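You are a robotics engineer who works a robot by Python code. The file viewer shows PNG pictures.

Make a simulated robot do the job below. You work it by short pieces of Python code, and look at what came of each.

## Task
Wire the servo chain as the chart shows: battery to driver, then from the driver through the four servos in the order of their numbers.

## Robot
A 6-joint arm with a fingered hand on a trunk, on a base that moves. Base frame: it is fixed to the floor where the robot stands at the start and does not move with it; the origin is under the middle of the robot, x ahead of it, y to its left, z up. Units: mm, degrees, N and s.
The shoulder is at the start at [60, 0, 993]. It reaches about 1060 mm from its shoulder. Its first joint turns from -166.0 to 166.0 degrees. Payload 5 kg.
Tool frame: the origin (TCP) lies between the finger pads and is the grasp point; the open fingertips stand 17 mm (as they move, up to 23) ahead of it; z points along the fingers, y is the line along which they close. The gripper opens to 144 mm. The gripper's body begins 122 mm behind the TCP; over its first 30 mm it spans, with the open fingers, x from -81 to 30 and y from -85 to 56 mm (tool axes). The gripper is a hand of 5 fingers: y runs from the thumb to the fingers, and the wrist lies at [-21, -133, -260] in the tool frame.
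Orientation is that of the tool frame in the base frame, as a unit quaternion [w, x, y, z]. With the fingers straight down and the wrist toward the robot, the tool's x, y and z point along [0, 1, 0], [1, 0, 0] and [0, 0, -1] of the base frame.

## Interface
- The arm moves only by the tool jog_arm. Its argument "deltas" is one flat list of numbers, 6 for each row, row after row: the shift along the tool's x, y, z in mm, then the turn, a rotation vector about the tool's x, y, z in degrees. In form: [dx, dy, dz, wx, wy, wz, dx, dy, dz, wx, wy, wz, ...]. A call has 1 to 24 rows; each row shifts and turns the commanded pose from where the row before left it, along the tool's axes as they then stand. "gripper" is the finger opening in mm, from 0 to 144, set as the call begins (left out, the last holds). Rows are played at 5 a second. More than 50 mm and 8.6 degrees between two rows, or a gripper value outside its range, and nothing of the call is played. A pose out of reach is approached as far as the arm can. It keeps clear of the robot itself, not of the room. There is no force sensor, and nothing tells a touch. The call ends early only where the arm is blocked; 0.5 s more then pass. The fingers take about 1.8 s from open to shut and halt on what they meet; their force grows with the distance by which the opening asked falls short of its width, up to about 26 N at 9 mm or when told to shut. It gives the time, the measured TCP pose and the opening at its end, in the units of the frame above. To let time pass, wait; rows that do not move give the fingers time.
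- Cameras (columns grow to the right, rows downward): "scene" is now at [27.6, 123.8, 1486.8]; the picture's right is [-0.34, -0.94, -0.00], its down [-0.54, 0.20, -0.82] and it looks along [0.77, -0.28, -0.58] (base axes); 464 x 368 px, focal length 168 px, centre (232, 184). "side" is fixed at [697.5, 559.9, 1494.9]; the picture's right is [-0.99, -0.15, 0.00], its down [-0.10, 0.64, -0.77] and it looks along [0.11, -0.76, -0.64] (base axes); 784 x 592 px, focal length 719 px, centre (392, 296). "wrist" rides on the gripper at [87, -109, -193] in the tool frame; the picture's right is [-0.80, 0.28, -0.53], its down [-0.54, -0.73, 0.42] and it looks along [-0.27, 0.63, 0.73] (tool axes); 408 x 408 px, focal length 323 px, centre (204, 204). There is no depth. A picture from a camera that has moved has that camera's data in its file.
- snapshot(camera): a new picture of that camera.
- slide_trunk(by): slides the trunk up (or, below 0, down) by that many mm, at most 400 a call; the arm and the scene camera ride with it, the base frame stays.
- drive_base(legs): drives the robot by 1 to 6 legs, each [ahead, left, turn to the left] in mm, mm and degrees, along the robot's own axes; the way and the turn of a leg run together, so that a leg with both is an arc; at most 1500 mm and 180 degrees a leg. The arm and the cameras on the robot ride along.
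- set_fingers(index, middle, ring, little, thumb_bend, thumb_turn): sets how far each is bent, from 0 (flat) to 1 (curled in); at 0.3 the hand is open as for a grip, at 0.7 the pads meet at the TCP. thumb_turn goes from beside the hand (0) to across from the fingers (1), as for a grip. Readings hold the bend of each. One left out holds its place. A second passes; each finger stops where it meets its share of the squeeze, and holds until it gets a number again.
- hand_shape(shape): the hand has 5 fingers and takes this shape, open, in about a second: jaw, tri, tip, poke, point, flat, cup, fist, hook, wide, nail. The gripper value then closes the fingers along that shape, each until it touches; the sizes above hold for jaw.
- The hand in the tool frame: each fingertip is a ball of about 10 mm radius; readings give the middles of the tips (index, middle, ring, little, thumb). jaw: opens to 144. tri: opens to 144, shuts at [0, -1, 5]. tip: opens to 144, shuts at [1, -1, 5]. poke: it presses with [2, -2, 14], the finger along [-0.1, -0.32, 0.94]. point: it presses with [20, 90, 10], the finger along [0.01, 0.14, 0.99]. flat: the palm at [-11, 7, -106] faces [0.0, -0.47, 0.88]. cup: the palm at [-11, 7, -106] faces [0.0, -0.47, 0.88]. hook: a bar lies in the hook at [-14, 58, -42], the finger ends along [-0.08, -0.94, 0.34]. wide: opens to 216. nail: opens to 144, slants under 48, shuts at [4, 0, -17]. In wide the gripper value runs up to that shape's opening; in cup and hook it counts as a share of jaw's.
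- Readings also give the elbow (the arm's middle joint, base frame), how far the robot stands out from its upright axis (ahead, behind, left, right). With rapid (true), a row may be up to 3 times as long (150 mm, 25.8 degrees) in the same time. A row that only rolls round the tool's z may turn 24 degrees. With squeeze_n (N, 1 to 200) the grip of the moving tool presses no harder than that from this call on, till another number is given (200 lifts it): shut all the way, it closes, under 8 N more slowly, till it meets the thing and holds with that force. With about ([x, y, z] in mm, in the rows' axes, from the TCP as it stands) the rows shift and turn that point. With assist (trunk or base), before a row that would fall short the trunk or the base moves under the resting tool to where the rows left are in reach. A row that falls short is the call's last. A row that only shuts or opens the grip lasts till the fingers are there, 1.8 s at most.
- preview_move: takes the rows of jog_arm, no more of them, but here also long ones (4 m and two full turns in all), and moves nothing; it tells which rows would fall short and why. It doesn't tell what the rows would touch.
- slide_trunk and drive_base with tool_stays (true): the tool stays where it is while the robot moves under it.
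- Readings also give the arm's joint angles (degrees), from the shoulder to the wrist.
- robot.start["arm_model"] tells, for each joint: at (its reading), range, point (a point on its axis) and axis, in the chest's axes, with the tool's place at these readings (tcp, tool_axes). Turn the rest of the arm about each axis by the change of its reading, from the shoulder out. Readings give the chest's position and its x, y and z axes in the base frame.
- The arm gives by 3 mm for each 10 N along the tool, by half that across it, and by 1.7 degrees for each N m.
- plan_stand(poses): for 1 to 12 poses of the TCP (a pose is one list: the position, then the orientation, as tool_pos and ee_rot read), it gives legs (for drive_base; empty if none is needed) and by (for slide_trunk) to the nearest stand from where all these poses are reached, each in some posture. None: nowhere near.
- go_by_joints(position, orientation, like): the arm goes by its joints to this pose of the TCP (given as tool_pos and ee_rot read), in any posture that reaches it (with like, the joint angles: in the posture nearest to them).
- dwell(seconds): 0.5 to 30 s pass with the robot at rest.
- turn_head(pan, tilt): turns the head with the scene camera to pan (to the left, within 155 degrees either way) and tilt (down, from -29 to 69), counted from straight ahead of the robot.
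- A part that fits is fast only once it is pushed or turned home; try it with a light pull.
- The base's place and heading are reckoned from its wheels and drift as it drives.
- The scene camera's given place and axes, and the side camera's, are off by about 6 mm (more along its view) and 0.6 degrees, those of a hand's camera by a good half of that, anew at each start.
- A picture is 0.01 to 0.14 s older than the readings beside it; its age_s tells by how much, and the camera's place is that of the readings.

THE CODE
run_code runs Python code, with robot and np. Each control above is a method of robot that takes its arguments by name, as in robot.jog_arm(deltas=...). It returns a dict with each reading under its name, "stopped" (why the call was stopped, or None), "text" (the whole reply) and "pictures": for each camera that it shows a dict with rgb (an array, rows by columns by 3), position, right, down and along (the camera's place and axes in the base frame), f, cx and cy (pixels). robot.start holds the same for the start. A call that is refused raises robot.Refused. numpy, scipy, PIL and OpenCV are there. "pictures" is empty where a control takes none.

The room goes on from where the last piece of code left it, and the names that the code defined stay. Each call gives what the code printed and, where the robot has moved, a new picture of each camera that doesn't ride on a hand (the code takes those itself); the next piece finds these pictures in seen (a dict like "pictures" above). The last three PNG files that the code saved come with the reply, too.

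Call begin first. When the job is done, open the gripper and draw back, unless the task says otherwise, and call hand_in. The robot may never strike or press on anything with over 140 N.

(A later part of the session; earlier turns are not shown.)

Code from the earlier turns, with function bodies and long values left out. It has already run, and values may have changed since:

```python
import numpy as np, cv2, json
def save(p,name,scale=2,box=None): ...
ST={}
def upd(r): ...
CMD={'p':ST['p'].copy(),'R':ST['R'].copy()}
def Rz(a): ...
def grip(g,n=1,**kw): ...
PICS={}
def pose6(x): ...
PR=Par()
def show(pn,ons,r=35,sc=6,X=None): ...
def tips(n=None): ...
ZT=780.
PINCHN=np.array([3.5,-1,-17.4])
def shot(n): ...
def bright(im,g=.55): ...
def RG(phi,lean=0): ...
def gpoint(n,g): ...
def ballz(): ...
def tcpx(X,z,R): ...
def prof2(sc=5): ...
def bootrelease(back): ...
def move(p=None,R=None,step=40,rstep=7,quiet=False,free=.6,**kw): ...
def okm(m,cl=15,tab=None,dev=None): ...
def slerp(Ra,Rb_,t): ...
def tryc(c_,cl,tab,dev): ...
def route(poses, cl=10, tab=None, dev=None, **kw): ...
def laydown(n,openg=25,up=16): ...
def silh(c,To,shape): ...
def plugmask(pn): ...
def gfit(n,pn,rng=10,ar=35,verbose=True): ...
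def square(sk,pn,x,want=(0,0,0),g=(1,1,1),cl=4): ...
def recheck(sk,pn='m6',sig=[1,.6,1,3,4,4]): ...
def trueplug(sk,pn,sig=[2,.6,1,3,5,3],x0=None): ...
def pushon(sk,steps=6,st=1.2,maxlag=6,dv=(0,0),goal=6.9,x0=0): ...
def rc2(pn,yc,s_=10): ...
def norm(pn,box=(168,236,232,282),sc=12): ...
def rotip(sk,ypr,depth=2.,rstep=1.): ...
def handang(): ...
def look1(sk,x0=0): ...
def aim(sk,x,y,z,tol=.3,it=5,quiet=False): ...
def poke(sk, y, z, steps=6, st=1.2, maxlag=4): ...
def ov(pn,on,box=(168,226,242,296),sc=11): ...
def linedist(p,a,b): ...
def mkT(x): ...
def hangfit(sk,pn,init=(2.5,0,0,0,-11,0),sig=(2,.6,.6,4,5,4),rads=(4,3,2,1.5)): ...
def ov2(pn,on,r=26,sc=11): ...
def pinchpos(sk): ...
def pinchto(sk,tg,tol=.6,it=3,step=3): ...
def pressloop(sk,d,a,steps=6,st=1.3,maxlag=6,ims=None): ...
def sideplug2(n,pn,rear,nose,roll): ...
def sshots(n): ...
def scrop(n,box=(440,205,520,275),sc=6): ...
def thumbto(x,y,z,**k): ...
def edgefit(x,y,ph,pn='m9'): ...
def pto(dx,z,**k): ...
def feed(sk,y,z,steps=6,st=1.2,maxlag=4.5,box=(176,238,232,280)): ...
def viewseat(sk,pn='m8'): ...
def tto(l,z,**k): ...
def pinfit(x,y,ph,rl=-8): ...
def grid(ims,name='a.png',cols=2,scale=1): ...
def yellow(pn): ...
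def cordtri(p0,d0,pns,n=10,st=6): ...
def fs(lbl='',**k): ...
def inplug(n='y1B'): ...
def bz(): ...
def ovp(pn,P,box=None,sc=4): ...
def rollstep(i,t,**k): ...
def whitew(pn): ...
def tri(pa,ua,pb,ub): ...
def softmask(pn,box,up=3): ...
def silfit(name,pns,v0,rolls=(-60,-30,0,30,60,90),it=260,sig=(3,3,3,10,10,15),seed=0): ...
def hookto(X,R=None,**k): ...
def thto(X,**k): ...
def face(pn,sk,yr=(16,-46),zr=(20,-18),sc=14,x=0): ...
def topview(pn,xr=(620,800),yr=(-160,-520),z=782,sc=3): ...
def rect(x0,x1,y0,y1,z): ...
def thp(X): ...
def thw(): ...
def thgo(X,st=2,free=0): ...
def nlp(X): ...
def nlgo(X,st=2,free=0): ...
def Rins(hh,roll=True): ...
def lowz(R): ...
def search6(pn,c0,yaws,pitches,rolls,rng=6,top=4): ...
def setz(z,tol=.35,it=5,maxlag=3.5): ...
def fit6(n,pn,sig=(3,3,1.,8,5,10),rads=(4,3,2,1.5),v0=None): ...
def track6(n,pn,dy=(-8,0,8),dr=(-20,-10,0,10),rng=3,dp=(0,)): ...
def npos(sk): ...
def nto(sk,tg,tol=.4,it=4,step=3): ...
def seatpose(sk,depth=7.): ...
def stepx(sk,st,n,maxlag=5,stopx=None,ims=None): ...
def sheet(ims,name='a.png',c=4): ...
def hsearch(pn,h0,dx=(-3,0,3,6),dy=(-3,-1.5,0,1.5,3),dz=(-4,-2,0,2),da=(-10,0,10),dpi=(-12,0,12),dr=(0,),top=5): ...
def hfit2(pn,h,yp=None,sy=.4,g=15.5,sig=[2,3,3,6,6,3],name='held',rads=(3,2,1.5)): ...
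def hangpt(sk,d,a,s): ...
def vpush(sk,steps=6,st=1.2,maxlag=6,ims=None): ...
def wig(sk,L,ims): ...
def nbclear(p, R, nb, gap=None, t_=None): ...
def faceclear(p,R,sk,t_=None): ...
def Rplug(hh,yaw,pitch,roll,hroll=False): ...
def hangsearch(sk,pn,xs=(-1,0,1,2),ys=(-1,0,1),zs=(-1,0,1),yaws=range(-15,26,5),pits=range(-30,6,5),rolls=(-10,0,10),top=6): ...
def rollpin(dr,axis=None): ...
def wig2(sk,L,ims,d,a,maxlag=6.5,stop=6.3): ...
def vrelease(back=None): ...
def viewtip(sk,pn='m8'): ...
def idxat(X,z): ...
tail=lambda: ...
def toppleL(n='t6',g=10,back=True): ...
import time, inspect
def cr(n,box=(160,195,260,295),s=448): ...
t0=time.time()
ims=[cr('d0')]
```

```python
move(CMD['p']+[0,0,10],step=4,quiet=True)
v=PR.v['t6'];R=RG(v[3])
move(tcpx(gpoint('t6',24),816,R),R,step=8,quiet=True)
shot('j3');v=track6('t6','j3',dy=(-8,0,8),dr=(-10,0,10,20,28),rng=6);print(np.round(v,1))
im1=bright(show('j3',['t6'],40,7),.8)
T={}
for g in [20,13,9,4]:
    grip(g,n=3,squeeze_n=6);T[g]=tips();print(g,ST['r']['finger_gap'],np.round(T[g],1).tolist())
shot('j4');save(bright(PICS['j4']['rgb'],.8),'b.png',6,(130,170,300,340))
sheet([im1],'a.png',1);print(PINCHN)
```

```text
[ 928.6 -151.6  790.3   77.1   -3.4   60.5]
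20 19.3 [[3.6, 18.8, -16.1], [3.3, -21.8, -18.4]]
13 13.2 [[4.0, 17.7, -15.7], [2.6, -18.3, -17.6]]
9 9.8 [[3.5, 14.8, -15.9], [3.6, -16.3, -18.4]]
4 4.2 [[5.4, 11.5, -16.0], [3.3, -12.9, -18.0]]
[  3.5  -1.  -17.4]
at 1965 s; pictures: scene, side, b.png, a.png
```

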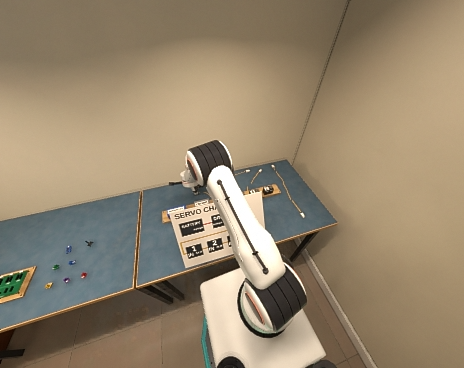

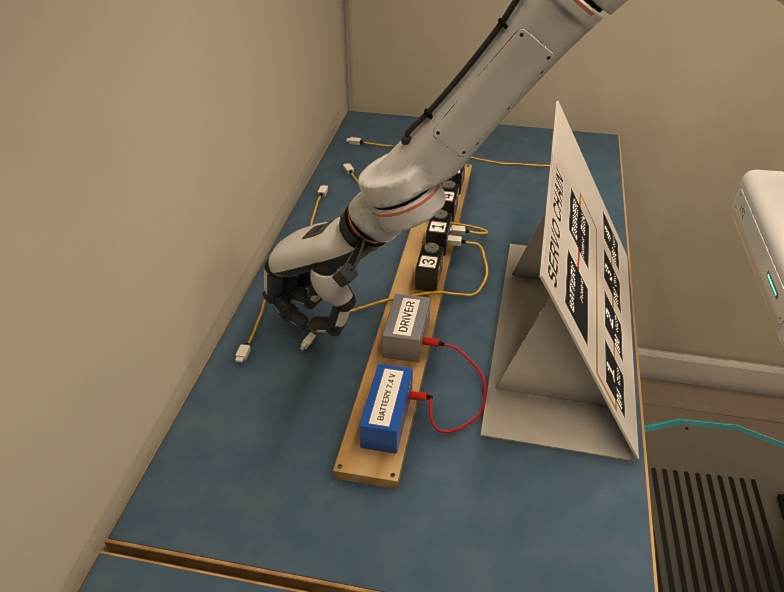

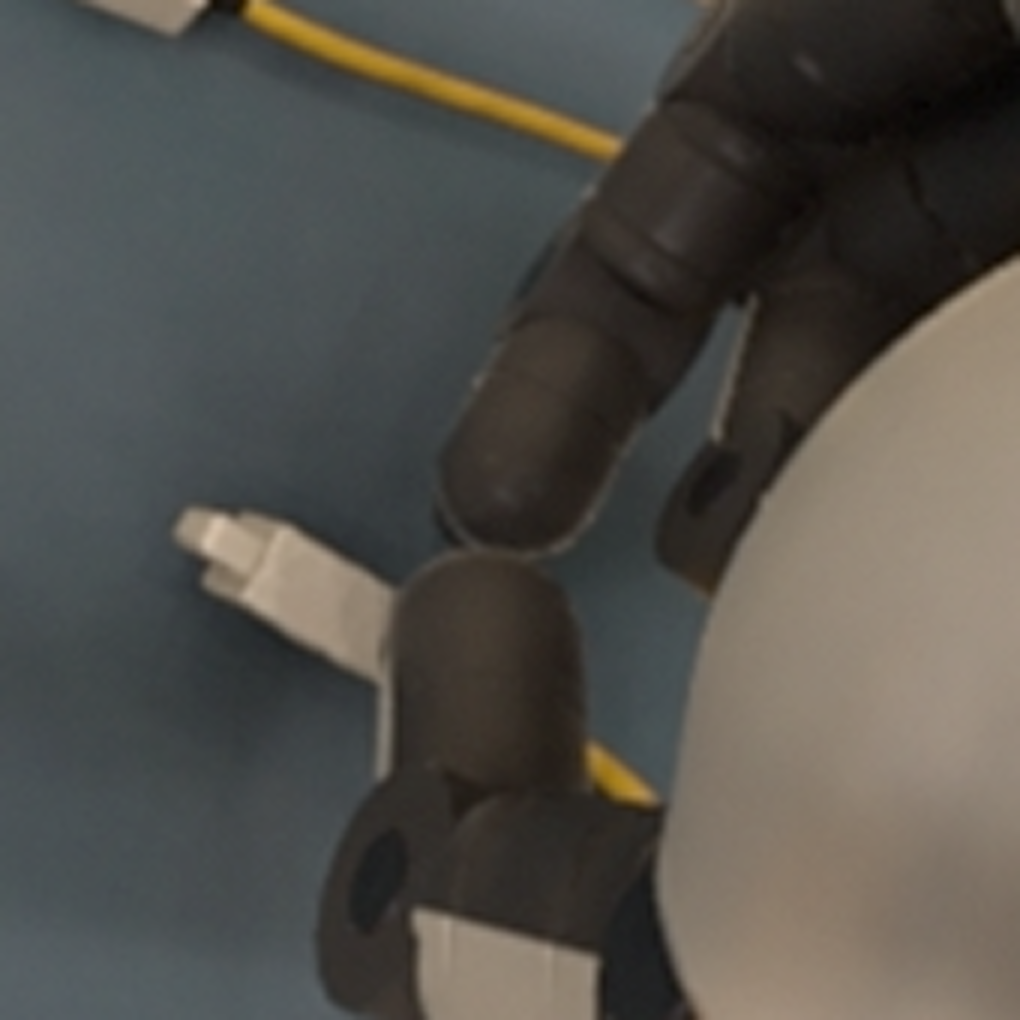

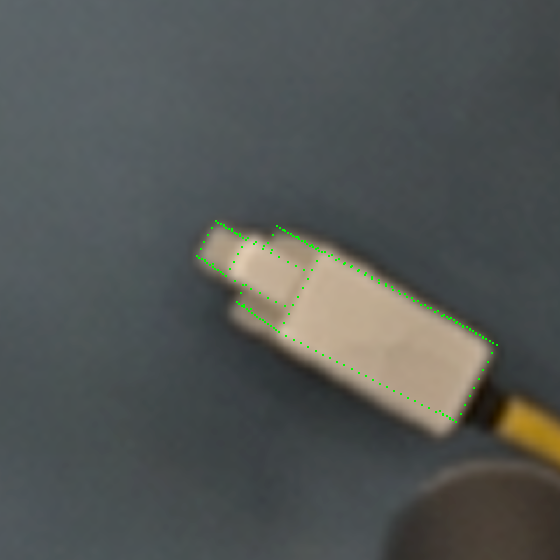

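```python
v=fit6('t6','j3',v0=[928.2,-151.6,788,77,0,72],sig=(3,3,.5,8,2,10),rads=(3,2,1.5));print(np.round(v,1))
im0=cv2.resize(bright(show('j3',['t6'],40,7),.8),(448,448))
grip(9,n=3)
def setref(n='t6',g=15.5):
    global REF
    v=PR.v[n];Rp,tp=pose6(v);C=tp+Rp@[-g,-7.1,-4.4];C[2]=ZT
    REF=dict(C=C,lf=Rz(v[3])@[0,1,0],fw=Rz(v[3])@[1,0,0],R=RG(v[3]))
TH9=np.array([3.5,-16.,-18.2])
def thpos(i=1):
    X=ST['p']+ST['R']@tips()[i]-REF['C'];return np.round([X@REF['fw'],X@REF['lf'],X[2]],1)
def thtcp(y,z,x=0): return REF['C']+REF['lf']*y+REF['fw']*x+[0,0,z]-REF['R']@TH9
setref();print(ZT,REF)
move(thtcp(-14,36),REF['R'],step=5,quiet=True,free=.5);move(thtcp(-14,29),REF['R'],step=3,quiet=True,free=.3)
ims=[im0,cr('d0')];print(thpos(),thpos(0))
for i,(y,z) in enumerate([(-14,27.5),(-13,26),(-11,25.5),(-8.5,25.5)]):
    move(thtcp(y,z),REF['R'],step=1.5,quiet=True,free=0);ims.append(cr('d%d'%(i+1)));print((y,z),thpos(),np.round(CMD['p']-ST['p'],1))
sheet(ims,'a.png',3)
```

```text
[ 929.  -152.5  788.2   74.    -2.8   70.1]
780.0 {'C': array([ 923.2, -166.5,  780. ]), 'lf': array([-1. ,  0.3,  0. ]), 'fw': array([0.3, 1. , 0. ]), 'R': array([[ 0.3,  1. ,  0. ],
       [ 1. , -0.3,  0. ],
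       [ 0. ,  0. , -1. ]])}
[  0.1 -14.5  28.3] [  1.3 -45.4  27.1]
(-14, 27.5) [  0.3 -15.   26.2] [-0.6 -0.6  0.2]
(-13, 26) [ -0.3 -13.6  24.4] [-0.  -0.1  0.5]
(-11, 25.5) [  0.1 -11.5  26.9] [-0.6 -0.9 -1.5]
(-8.5, 25.5) [-0.7 -7.3 24.8] [ 1.2 -0.6  0.6]
at 1972 s; pictures: scene, side, a.png
```

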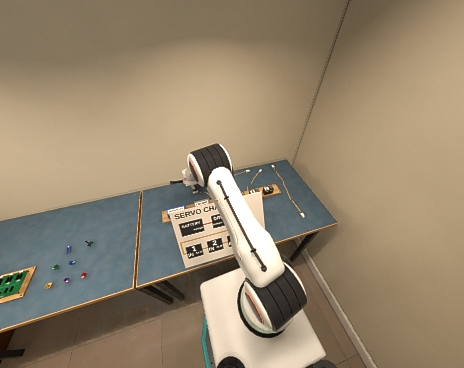

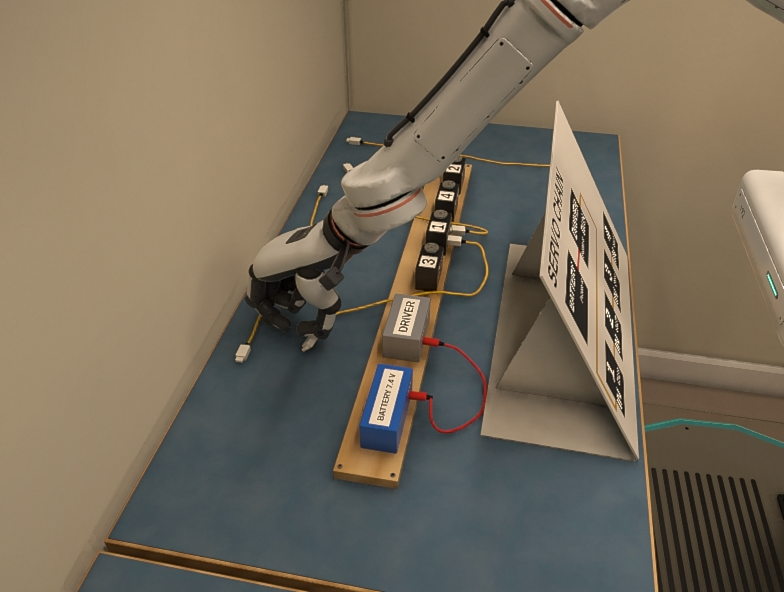

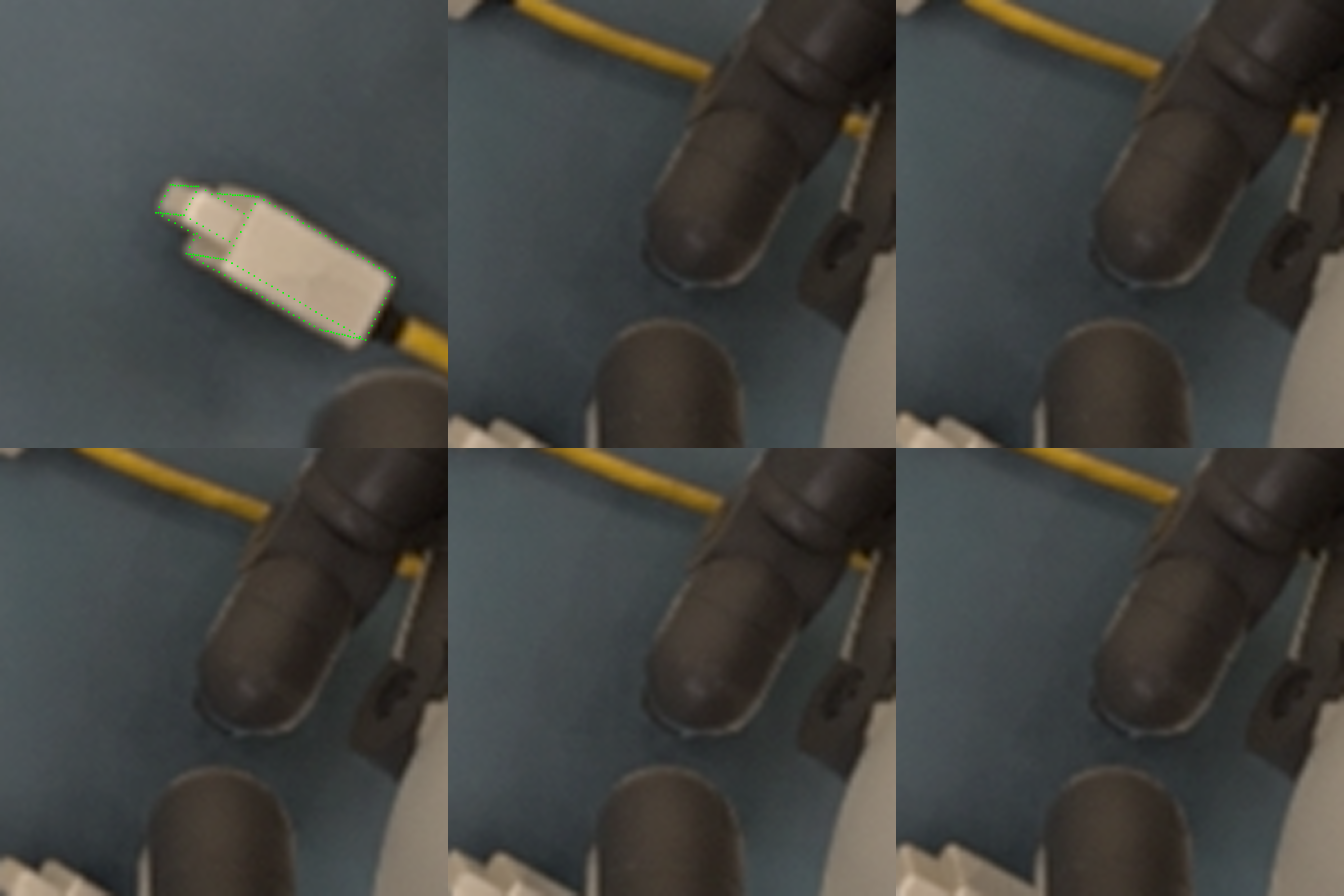

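```python
def crp(n,box=(140,250,240,350),s=448): return cv2.resize(bright(PICS[n]['rgb'][box[1]:box[3],box[0]:box[2]],.8),(s,s),interpolation=cv2.INTER_CUBIC)
sheet([crp('d%d'%i) for i in range(5)],'a.png',3)
```

```text
at 1972 s; pictures: a.png
```

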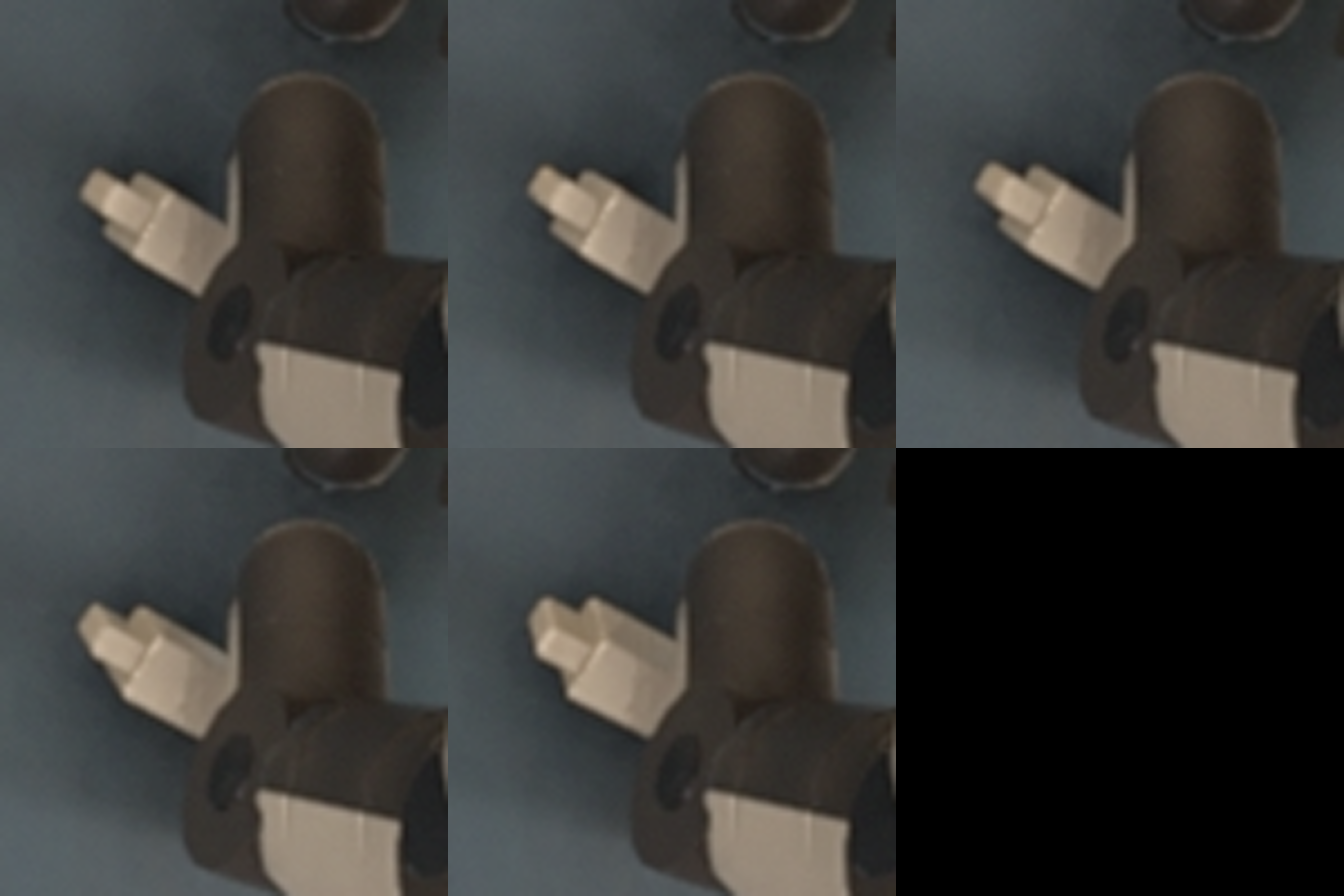

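```python
ims=[]
for i,(y,z) in enumerate([(-5.5,25),(-2.8,24),(-.5,22.6),(1.8,21),(3.5,19.7),(5.5,19.5)]):
    move(thtcp(y,z),REF['R'],step=1.5,quiet=True,free=0);shot('d%d'%i);ims.append(crp('d%d'%i,(140,240,240,340)));print((y,z),thpos(),np.round(CMD['p']-ST['p'],1))
sheet(ims,'a.png',3)
```

```text
(-5.5, 25) [-0.8 -5.8 24. ] [-0.1  0.1  0.9]
(-2.8, 24) [ 0.1 -3.9 24.5] [-1.2 -0.7 -0.6]
(-0.5, 22.6) [-0.6 -0.1 21.8] [ 0.4 -0.4  0.7]
(1.8, 21) [-0.3  1.2 21.3] [-0.7 -0.4 -0.4]
(3.5, 19.7) [-0.5  2.  19.2] [ 0.5  0.3 -0.1]
(5.5, 19.5) [ 0.7  2.4 19.8] [-1.4 -0.4 -0.9]
at 1976 s; pictures: scene, side, a.png
```

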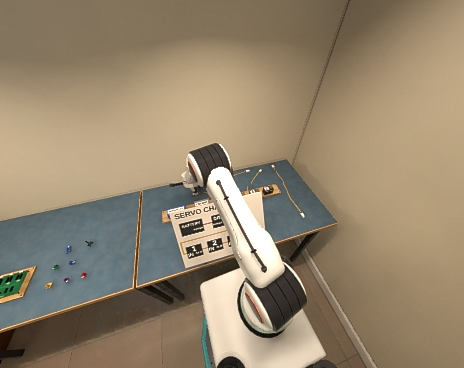

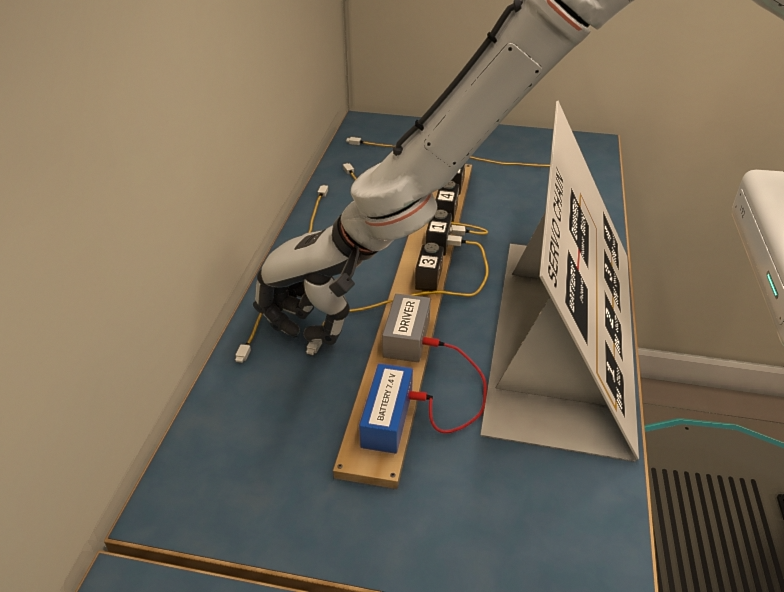

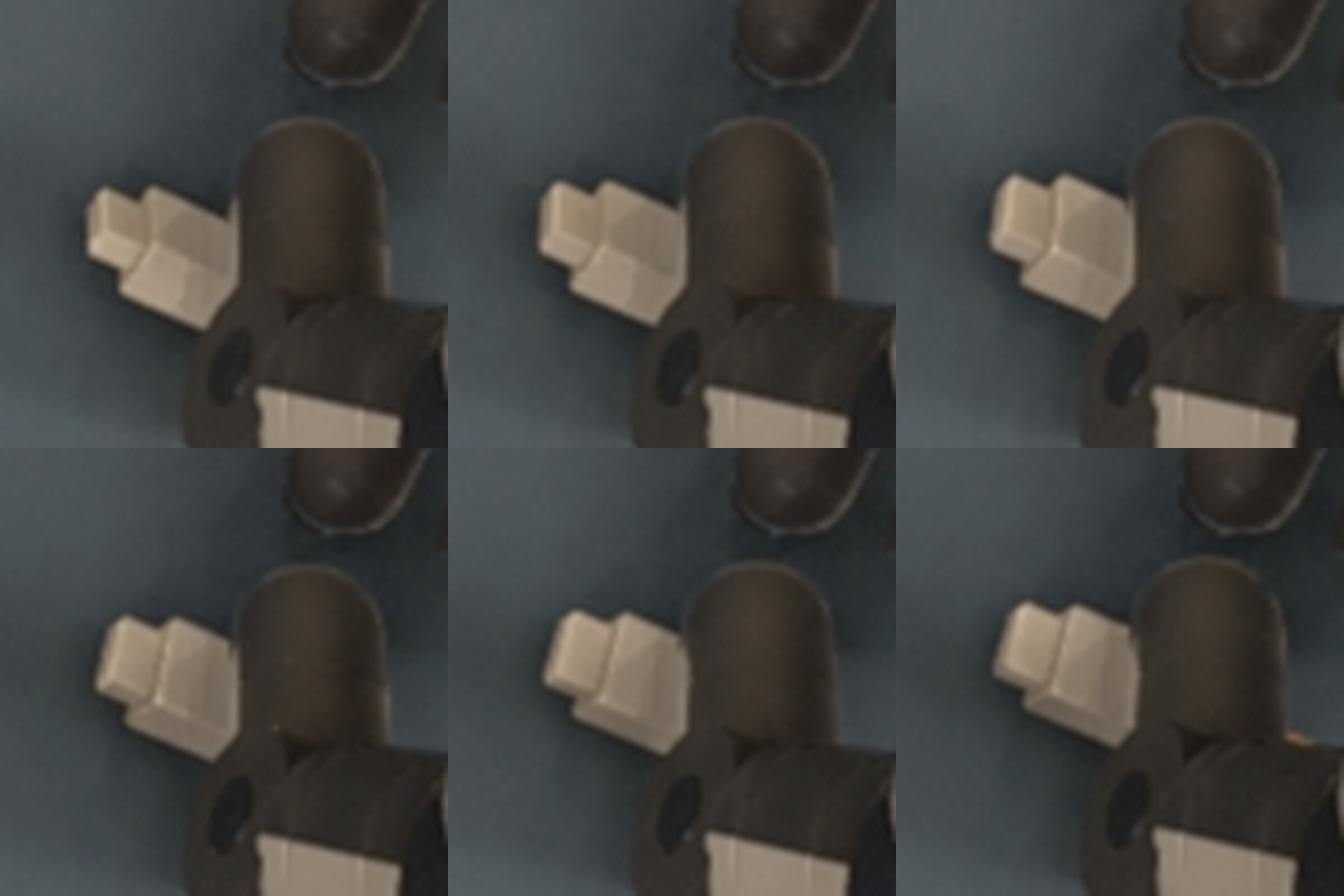

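```python
ims=[]
for i,(y,z) in enumerate([(5,21),(7,21),(9,21),(11,21),(13,21),(15,20.8)]):
    move(thtcp(y,z),REF['R'],step=1.5,quiet=True,free=0);shot('d%d'%i);ims.append(crp('d%d'%i,(140,230,240,330)));print((y,z),thpos(),np.round(CMD['p']-ST['p'],1))
sheet(ims,'a.png',3)
```

```text
(5, 21) [ 0.6  4.5 20.4] [-0.5 -0.6  0.3]
(7, 21) [-0.   8.3 22.4] [ 0.1 -0.2 -1.8]
(9, 21) [-0.6  7.2 20.8] [-0.6 -0.1 -0.7]
(11, 21) [-0.  10.7 21.4] [ 0.8  0.9 -0.6]
(13, 21) [-0.3 12.9 22.2] [-0.3  0.2 -0.5]
(15, 20.8) [-1.2 14.7 21.8] [-0.2  1.  -0.3]
at 1980 s; pictures: scene, side, a.png
```

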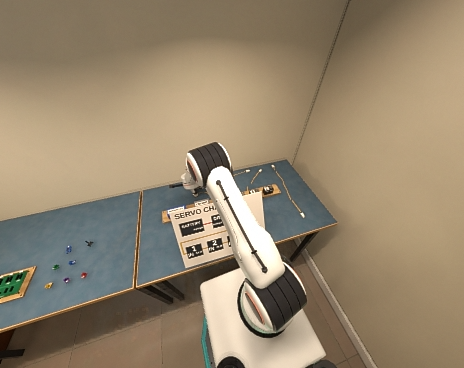

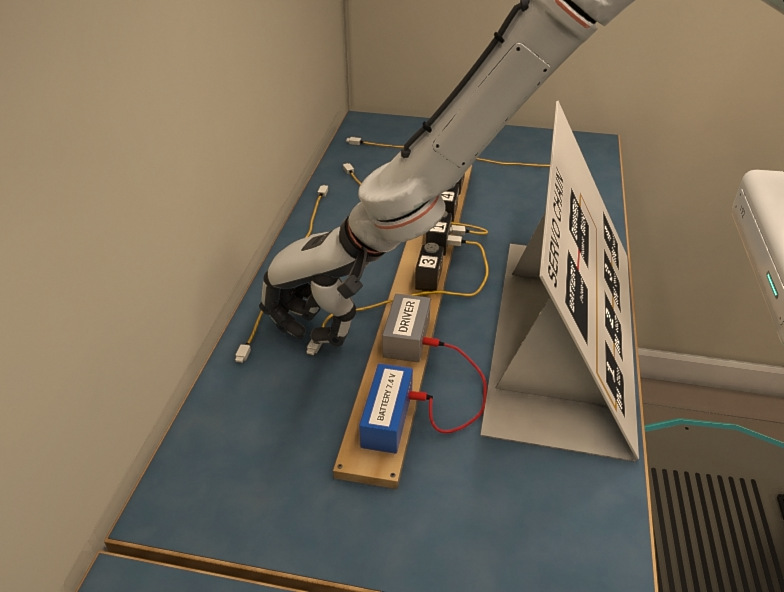

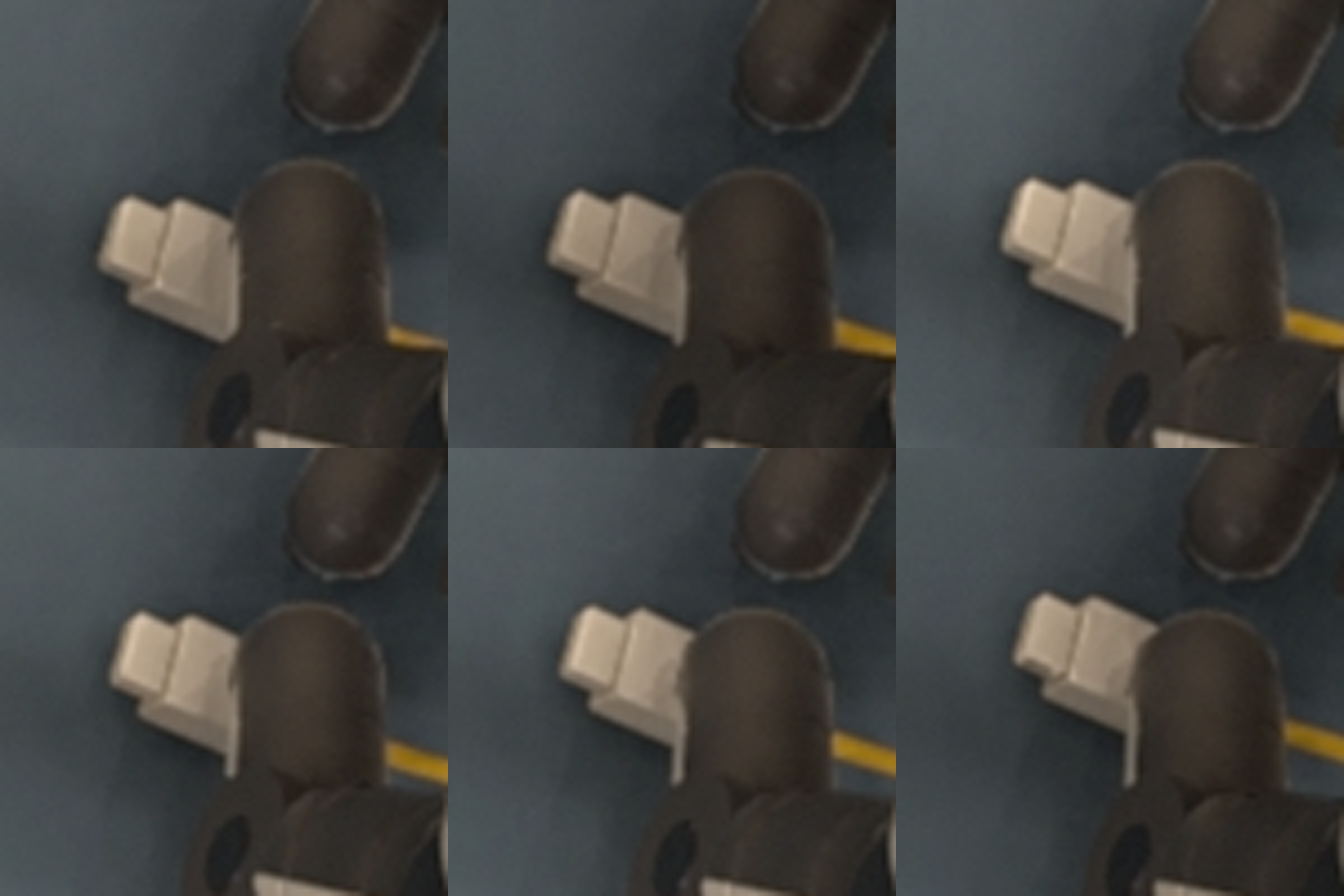

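```python
v=PR.v['t6'];c=REF['C']+REF['lf']*7.1+REF['fw']*15.5
def flatfit(pn,roll=0,show_=True):
    v=PR.v['t6']
    vv=fit6('t6',pn,v0=[v[0],v[1],784.4,v[3],0,roll],sig=(3,3,.3,8,1,8),rads=(3,2,1.5))
    Rp,tp=pose6(vv);out=[]
    for q in ([-15.5,7.1,4.4],[-15.5,-7.1,4.4]):
        X=tp+Rp@q-REF['C'];out.append(np.round([X@REF['fw'],X@REF['lf'],X[2]],1).tolist())
    print('  plug',np.round(vv,1),'A',out[0],'D',out[1])
    return cv2.resize(bright(show(pn,['t6'],45,5),.8),(448,448))
PR.v['t6']=np.array([c[0],c[1],784.4,v[3]-2,0,0.])
ims=[flatfit('d5')]
for i,(y,z) in enumerate([(16.5,20.3),(18,20.)]):
    move(thtcp(y,z),REF['R'],step=1.5,quiet=True,free=0);shot('e%d'%i);print((y,z),thpos(),thpos(0),np.round(CMD['p']-ST['p'],1));ims.append(flatfit('e%d'%i))
sheet(ims,'a.png',3)
```

```text
plug [ 920.6 -149.3  784.4   81.2    0.5   -9.6] A [-0.5, 12.9, 7.7] D [1.3, -1.0, 10.0]
(16.5, 20.3) [ 0.3 14.6 23.2] [  1.3 -17.1  20.1] [-2.2  0.  -2.2]
  plug [ 920.4 -148.4  784.4   81.3    0.2   -0.5] A [0.4, 12.7, 8.8] D [2.2, -1.4, 8.9]
(18, 20.0) [-0.5 18.2 22.4] [  0.6 -13.6  19.3] [-0.   0.2 -1.7]
  plug [ 920.5 -148.5  784.4   86.3    0.2   -7. ] A [-0.1, 11.7, 7.9] D [2.9, -2.1, 9.7]
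at 1981 s; pictures: scene, side, a.png
```

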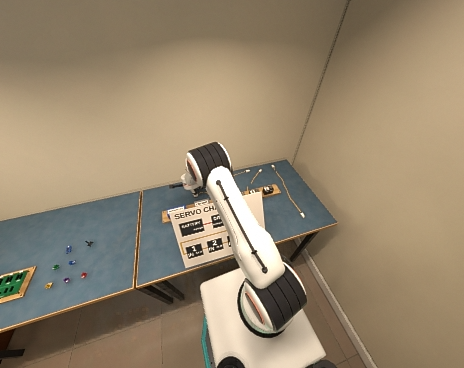

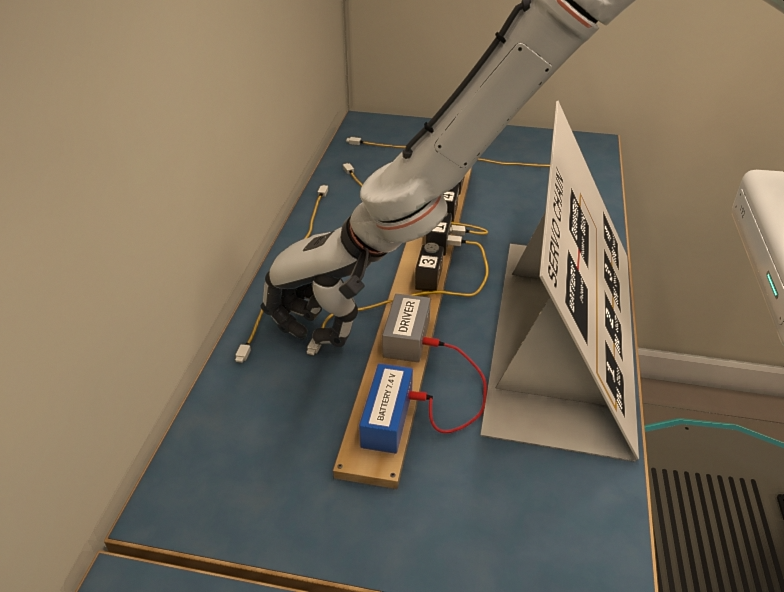

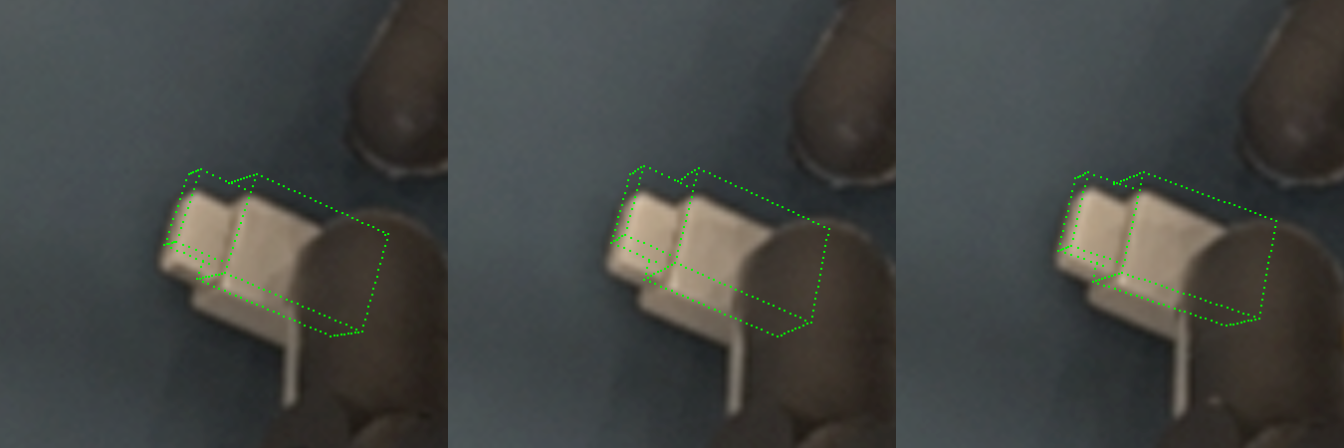

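```python
def flatfit(pn,roll=0,search=True):
    v=PR.v['t6']
    if search:
        L=search6(pn,v[:3]-Rz(v[3])@[11,0,0],[v[3]-8,v[3],v[3]+8],[0],[roll],6);v=np.array(L[0][1:])
    vv=fit6('t6',pn,v0=[v[0],v[1],784.4,v[3],0,roll],sig=(3,3,.3,8,1,4),rads=(4,3,2,1.5))
    Rp,tp=pose6(vv);out=[]
    for q in ([-15.5,7.1,4.4],[-15.5,-7.1,4.4]):
        X=tp+Rp@q-REF['C'];out.append(np.round([X@REF['fw'],X@REF['lf'],X[2]],1).tolist())
    print('  plug',np.round(vv,1),'A',out[0],'D',out[1])
    return cv2.resize(bright(show(pn,['t6'],45,5),.8),(448,448))
ims=[]
for pn in ['d5','e0','e1']:
    c=REF['C']+REF['lf']*12+REF['fw']*15.5;PR.v['t6']=np.array([c[0],c[1],784.4,76,0,0.])
    ims.append(flatfit(pn,search=False))
sheet(ims,'a.png',3)
```

```text
plug [ 917.2 -148.4  784.3   80.2    0.6    0.2] A [-0.4, 16.1, 8.9] D [1.1, 2.0, 8.9]
  plug [ 916.5 -147.9  784.4   80.7    0.5    0.5] A [-0.1, 16.8, 9.0] D [1.6, 2.6, 8.8]
  plug [ 917.7 -148.2  784.4   80.8    0.4    0.3] A [-0.1, 15.5, 8.9] D [1.5, 1.4, 8.8]
at 1981 s; pictures: a.png
```

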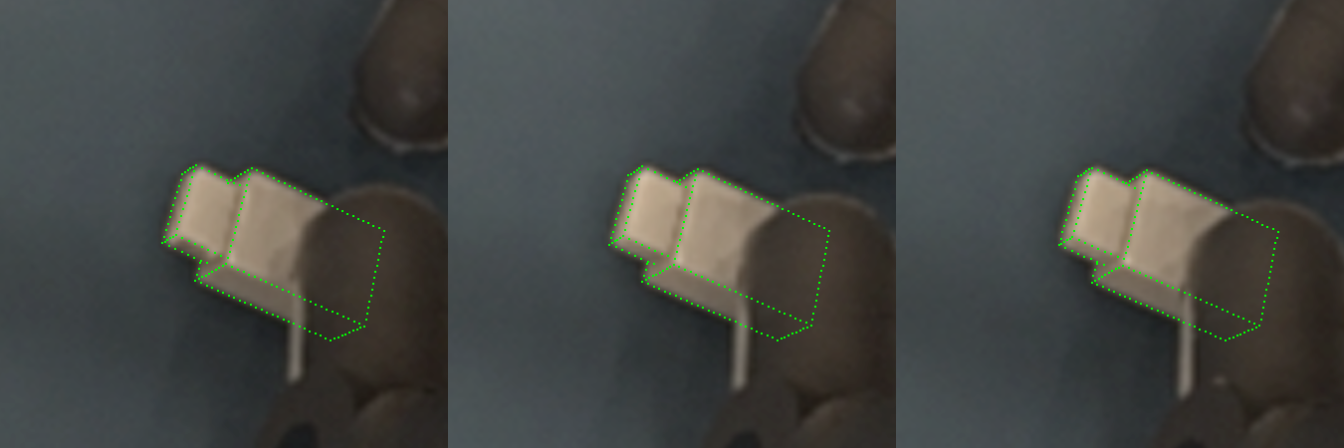

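```python
ims=[]
for i,(y,z) in enumerate([(19.3,20.3),(20.6,20.2),(21.9,20.)]):
    move(thtcp(y,z),REF['R'],step=1.5,quiet=True,free=0);shot('e%d'%i);print((y,z),thpos(),thpos(0),np.round(CMD['p']-ST['p'],1));ims.append(flatfit('e%d'%i,search=False))
sheet(ims,'a.png',3)
```

```text
(19.3, 20.3) [-0.  19.3 21.7] [  1.  -12.5  18.6] [-0.4 -0.2 -0.7]
  plug [ 916.9 -147.   784.4   80.6    0.5   -0.1] A [0.8, 16.6, 8.9] D [2.5, 2.5, 8.9]
(20.6, 20.2) [-0.2 19.4 22.6] [  0.8 -12.4  19.5] [-1.5  0.4 -1.7]
  plug [ 916.5 -149.   784.4   80.7    0.3    0.4] A [-1.2, 16.5, 8.9] D [0.5, 2.4, 8.8]
(21.9, 20.0) [-1.4 21.3 23. ] [ -0.4 -10.5  19.9] [-0.6  1.3 -2.3]
  plug [ 916.1 -148.7  784.4   80.9    0.6   -0.1] A [-1.0, 16.9, 9.0] D [0.7, 2.8, 9.0]
at 1983 s; pictures: scene, side, a.png
```

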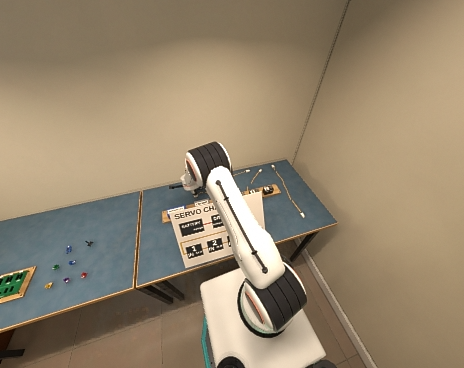

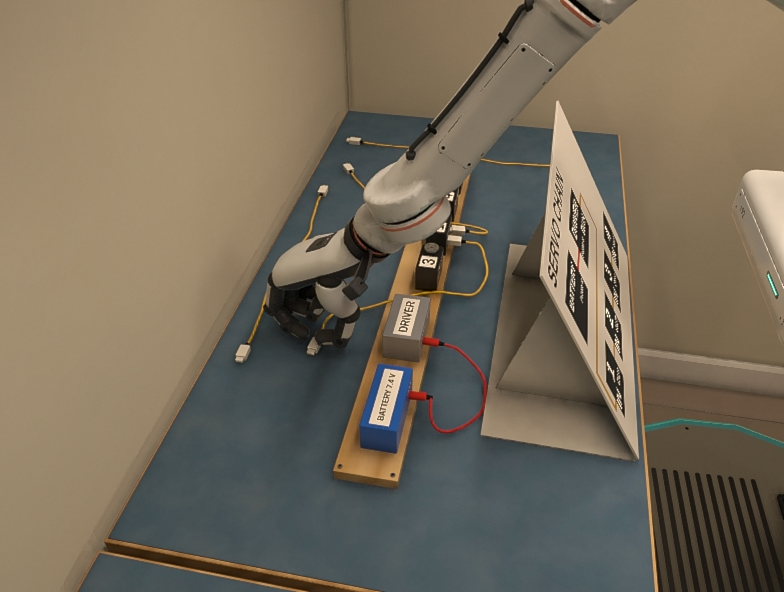

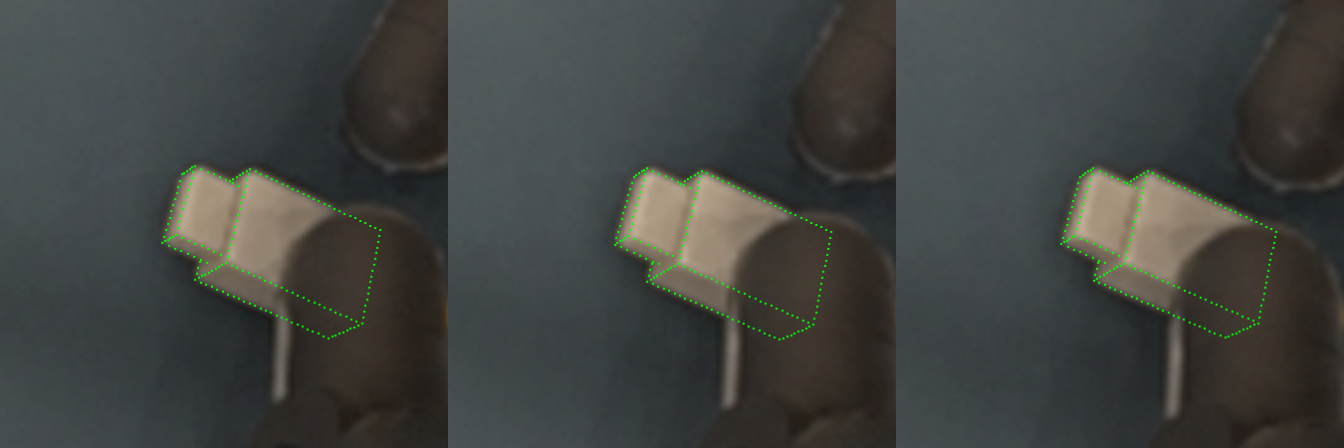

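```python
r=grip(5.6,n=2);print(r['finger_gap'],tips().tolist(),thpos(),thpos(0))
ims=[];shot('e0');ims.append(flatfit('e0',search=False))
for i in range(5):
    move(CMD['p']+REF['lf']*1.2,step=1.5,quiet=True,free=0);shot('e%d'%(i+1));lag=CMD['p']-ST['p'];print(thpos(),thpos(0),np.round(lag,1),ST['r']['finger_gap']);ims.append(flatfit('e%d'%(i+1),search=False))
    if thpos()[2]<20.6 and lag[2]>-.8: break
sheet(ims,'a.png',3)
```

```text
5.8 [[4.4, 14.0, -16.6], [3.1, -12.6, -19.6]] [-1.4 17.5 23.2] [-0.  -9.1 20.2]
  plug [ 917.7 -147.6  784.4   81.9    0.5    0. ] A [0.4, 15.4, 8.9] D [2.4, 1.3, 8.9]
[ 0.8 21.2 21.9] [ 1.9 -6.7 20.1] [-0.1 -0.9 -1.7] 6.3
  plug [ 917.  -147.   784.4   85.9    0.3   -4.7] A [0.4, 15.4, 8.3] D [3.3, 1.6, 9.4]
[-0.3 22.2 21.6] [ 0.9 -5.7 19.8] [ 0.   0.1 -1.4] 7.0
  plug [ 916.7 -146.8  784.4   82.     0.3    0.1] A [0.9, 16.5, 8.9] D [2.9, 2.4, 8.8]
[ 0.4 23.3 22. ] [ 1.6 -4.6 20.2] [-0.3 -0.6 -1.8] 6.5
  plug [ 915.2 -147.4  784.3   82.2    0.4   -1.3] A [-0.2, 17.9, 8.7] D [1.8, 3.8, 9.0]
[ 0.4 24.8 22. ] [ 1.8 -5.  21. ] [-1.9 -0.3 -2.6] 6.6
  plug [ 916.3 -147.6  784.4   81.7    0.4    0.2] A [-0.0, 16.7, 8.9] D [1.9, 2.7, 8.8]
[-0.2 25.4 20.9] [ 0.7 -3.6 20.5] [-1.4  0.7 -2.1] 7.0
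  plug [ 916.7 -147.9  784.4   82.1    0.6   -0. ] A [-0.2, 16.2, 9.0] D [1.8, 2.1, 9.0]
at 1987 s; pictures: scene, side, a.png
```

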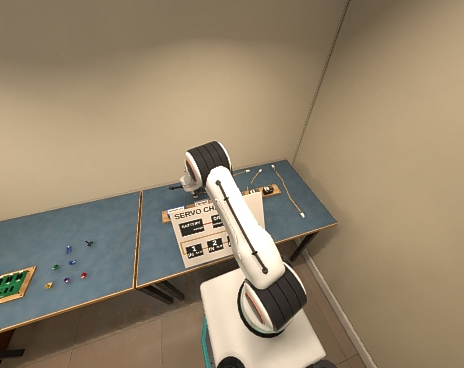

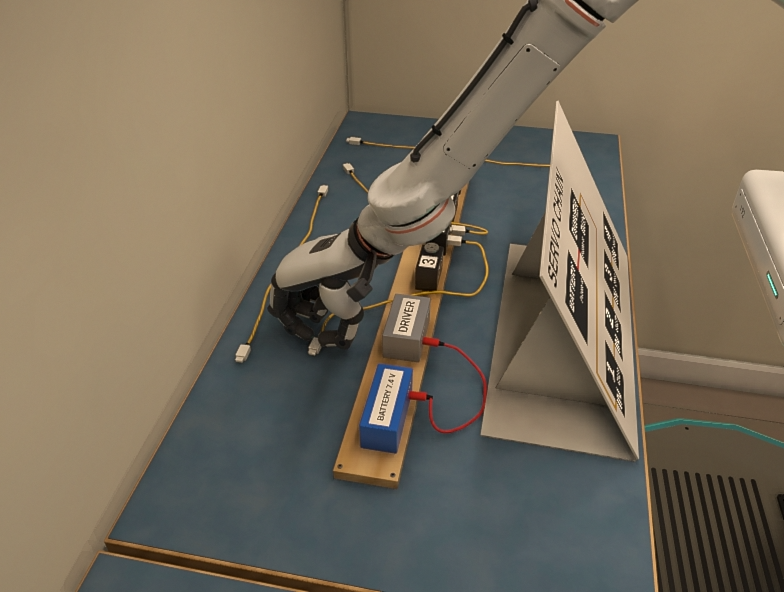

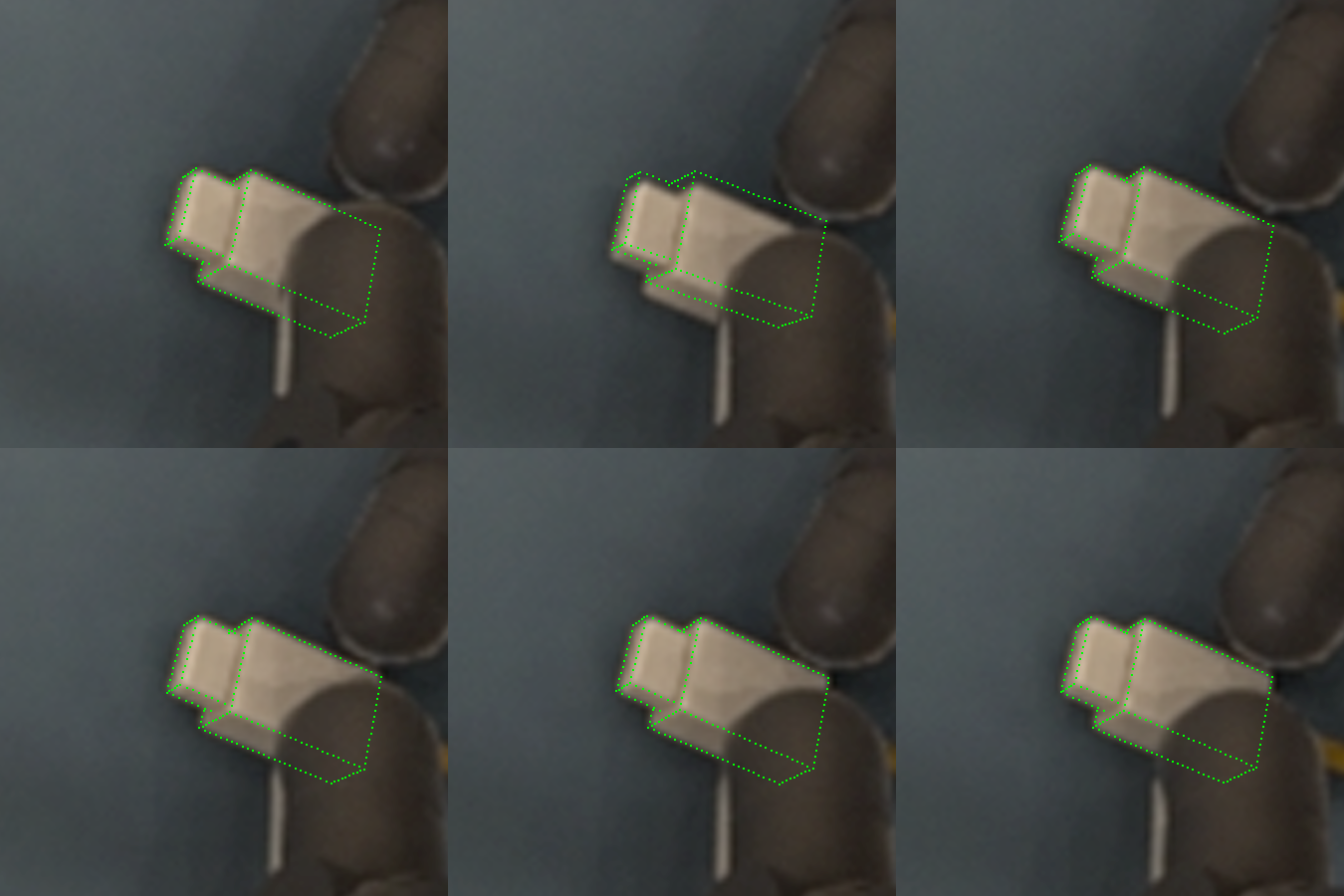

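```python
ims=[]
def rep(n):
    shot(n);lag=CMD['p']-ST['p'];print('thumb',thpos(),'index',thpos(0),'lag',np.round(lag,1),'gap',ST['r']['finger_gap']);ims.append(flatfit(n,search=False))
move(CMD['p']+[0,0,.8],step=1.5,quiet=True,free=0)
move(CMD['p']-REF['lf']*5.5,step=1.5,quiet=True,free=0);rep('e0')
grip(11,n=2);rep('e1')
move(CMD['p']-REF['lf']*2,step=1.5,quiet=True,free=0)
grip(15.2,n=2);rep('e2')
sheet(ims,'a.png',3)
```

```text
thumb [-0.8 19.8 21.7] index [ 1.9 -7.5 18.7] lag [-0.1 -0.2 -0.8] gap 6.2
  plug [ 913.9 -148.5  784.4   84.1    0.6    0.4] A [-1.7, 18.1, 9.0] D [0.8, 4.2, 8.9]
thumb [-0.1 24.3 21.5] index [ 0.7 -9.  19. ] lag [-0.3 -0.2 -0.6] gap 11.4
  plug [ 913.6 -148.5  784.4   85.     0.4    0.7] A [-1.9, 18.1, 9.0] D [0.8, 4.2, 8.8]
thumb [-0.5 23.5 20.8] index [  1.1 -14.4  18.4] lag [-0.5 -0.2 -0. ] gap 14.0
  plug [ 911.9 -146.2  784.3   86.    -0.5    0.8] A [-0.2, 20.1, 8.7] D [2.8, 6.2, 8.5]
at 1991 s; pictures: scene, side, a.png
```

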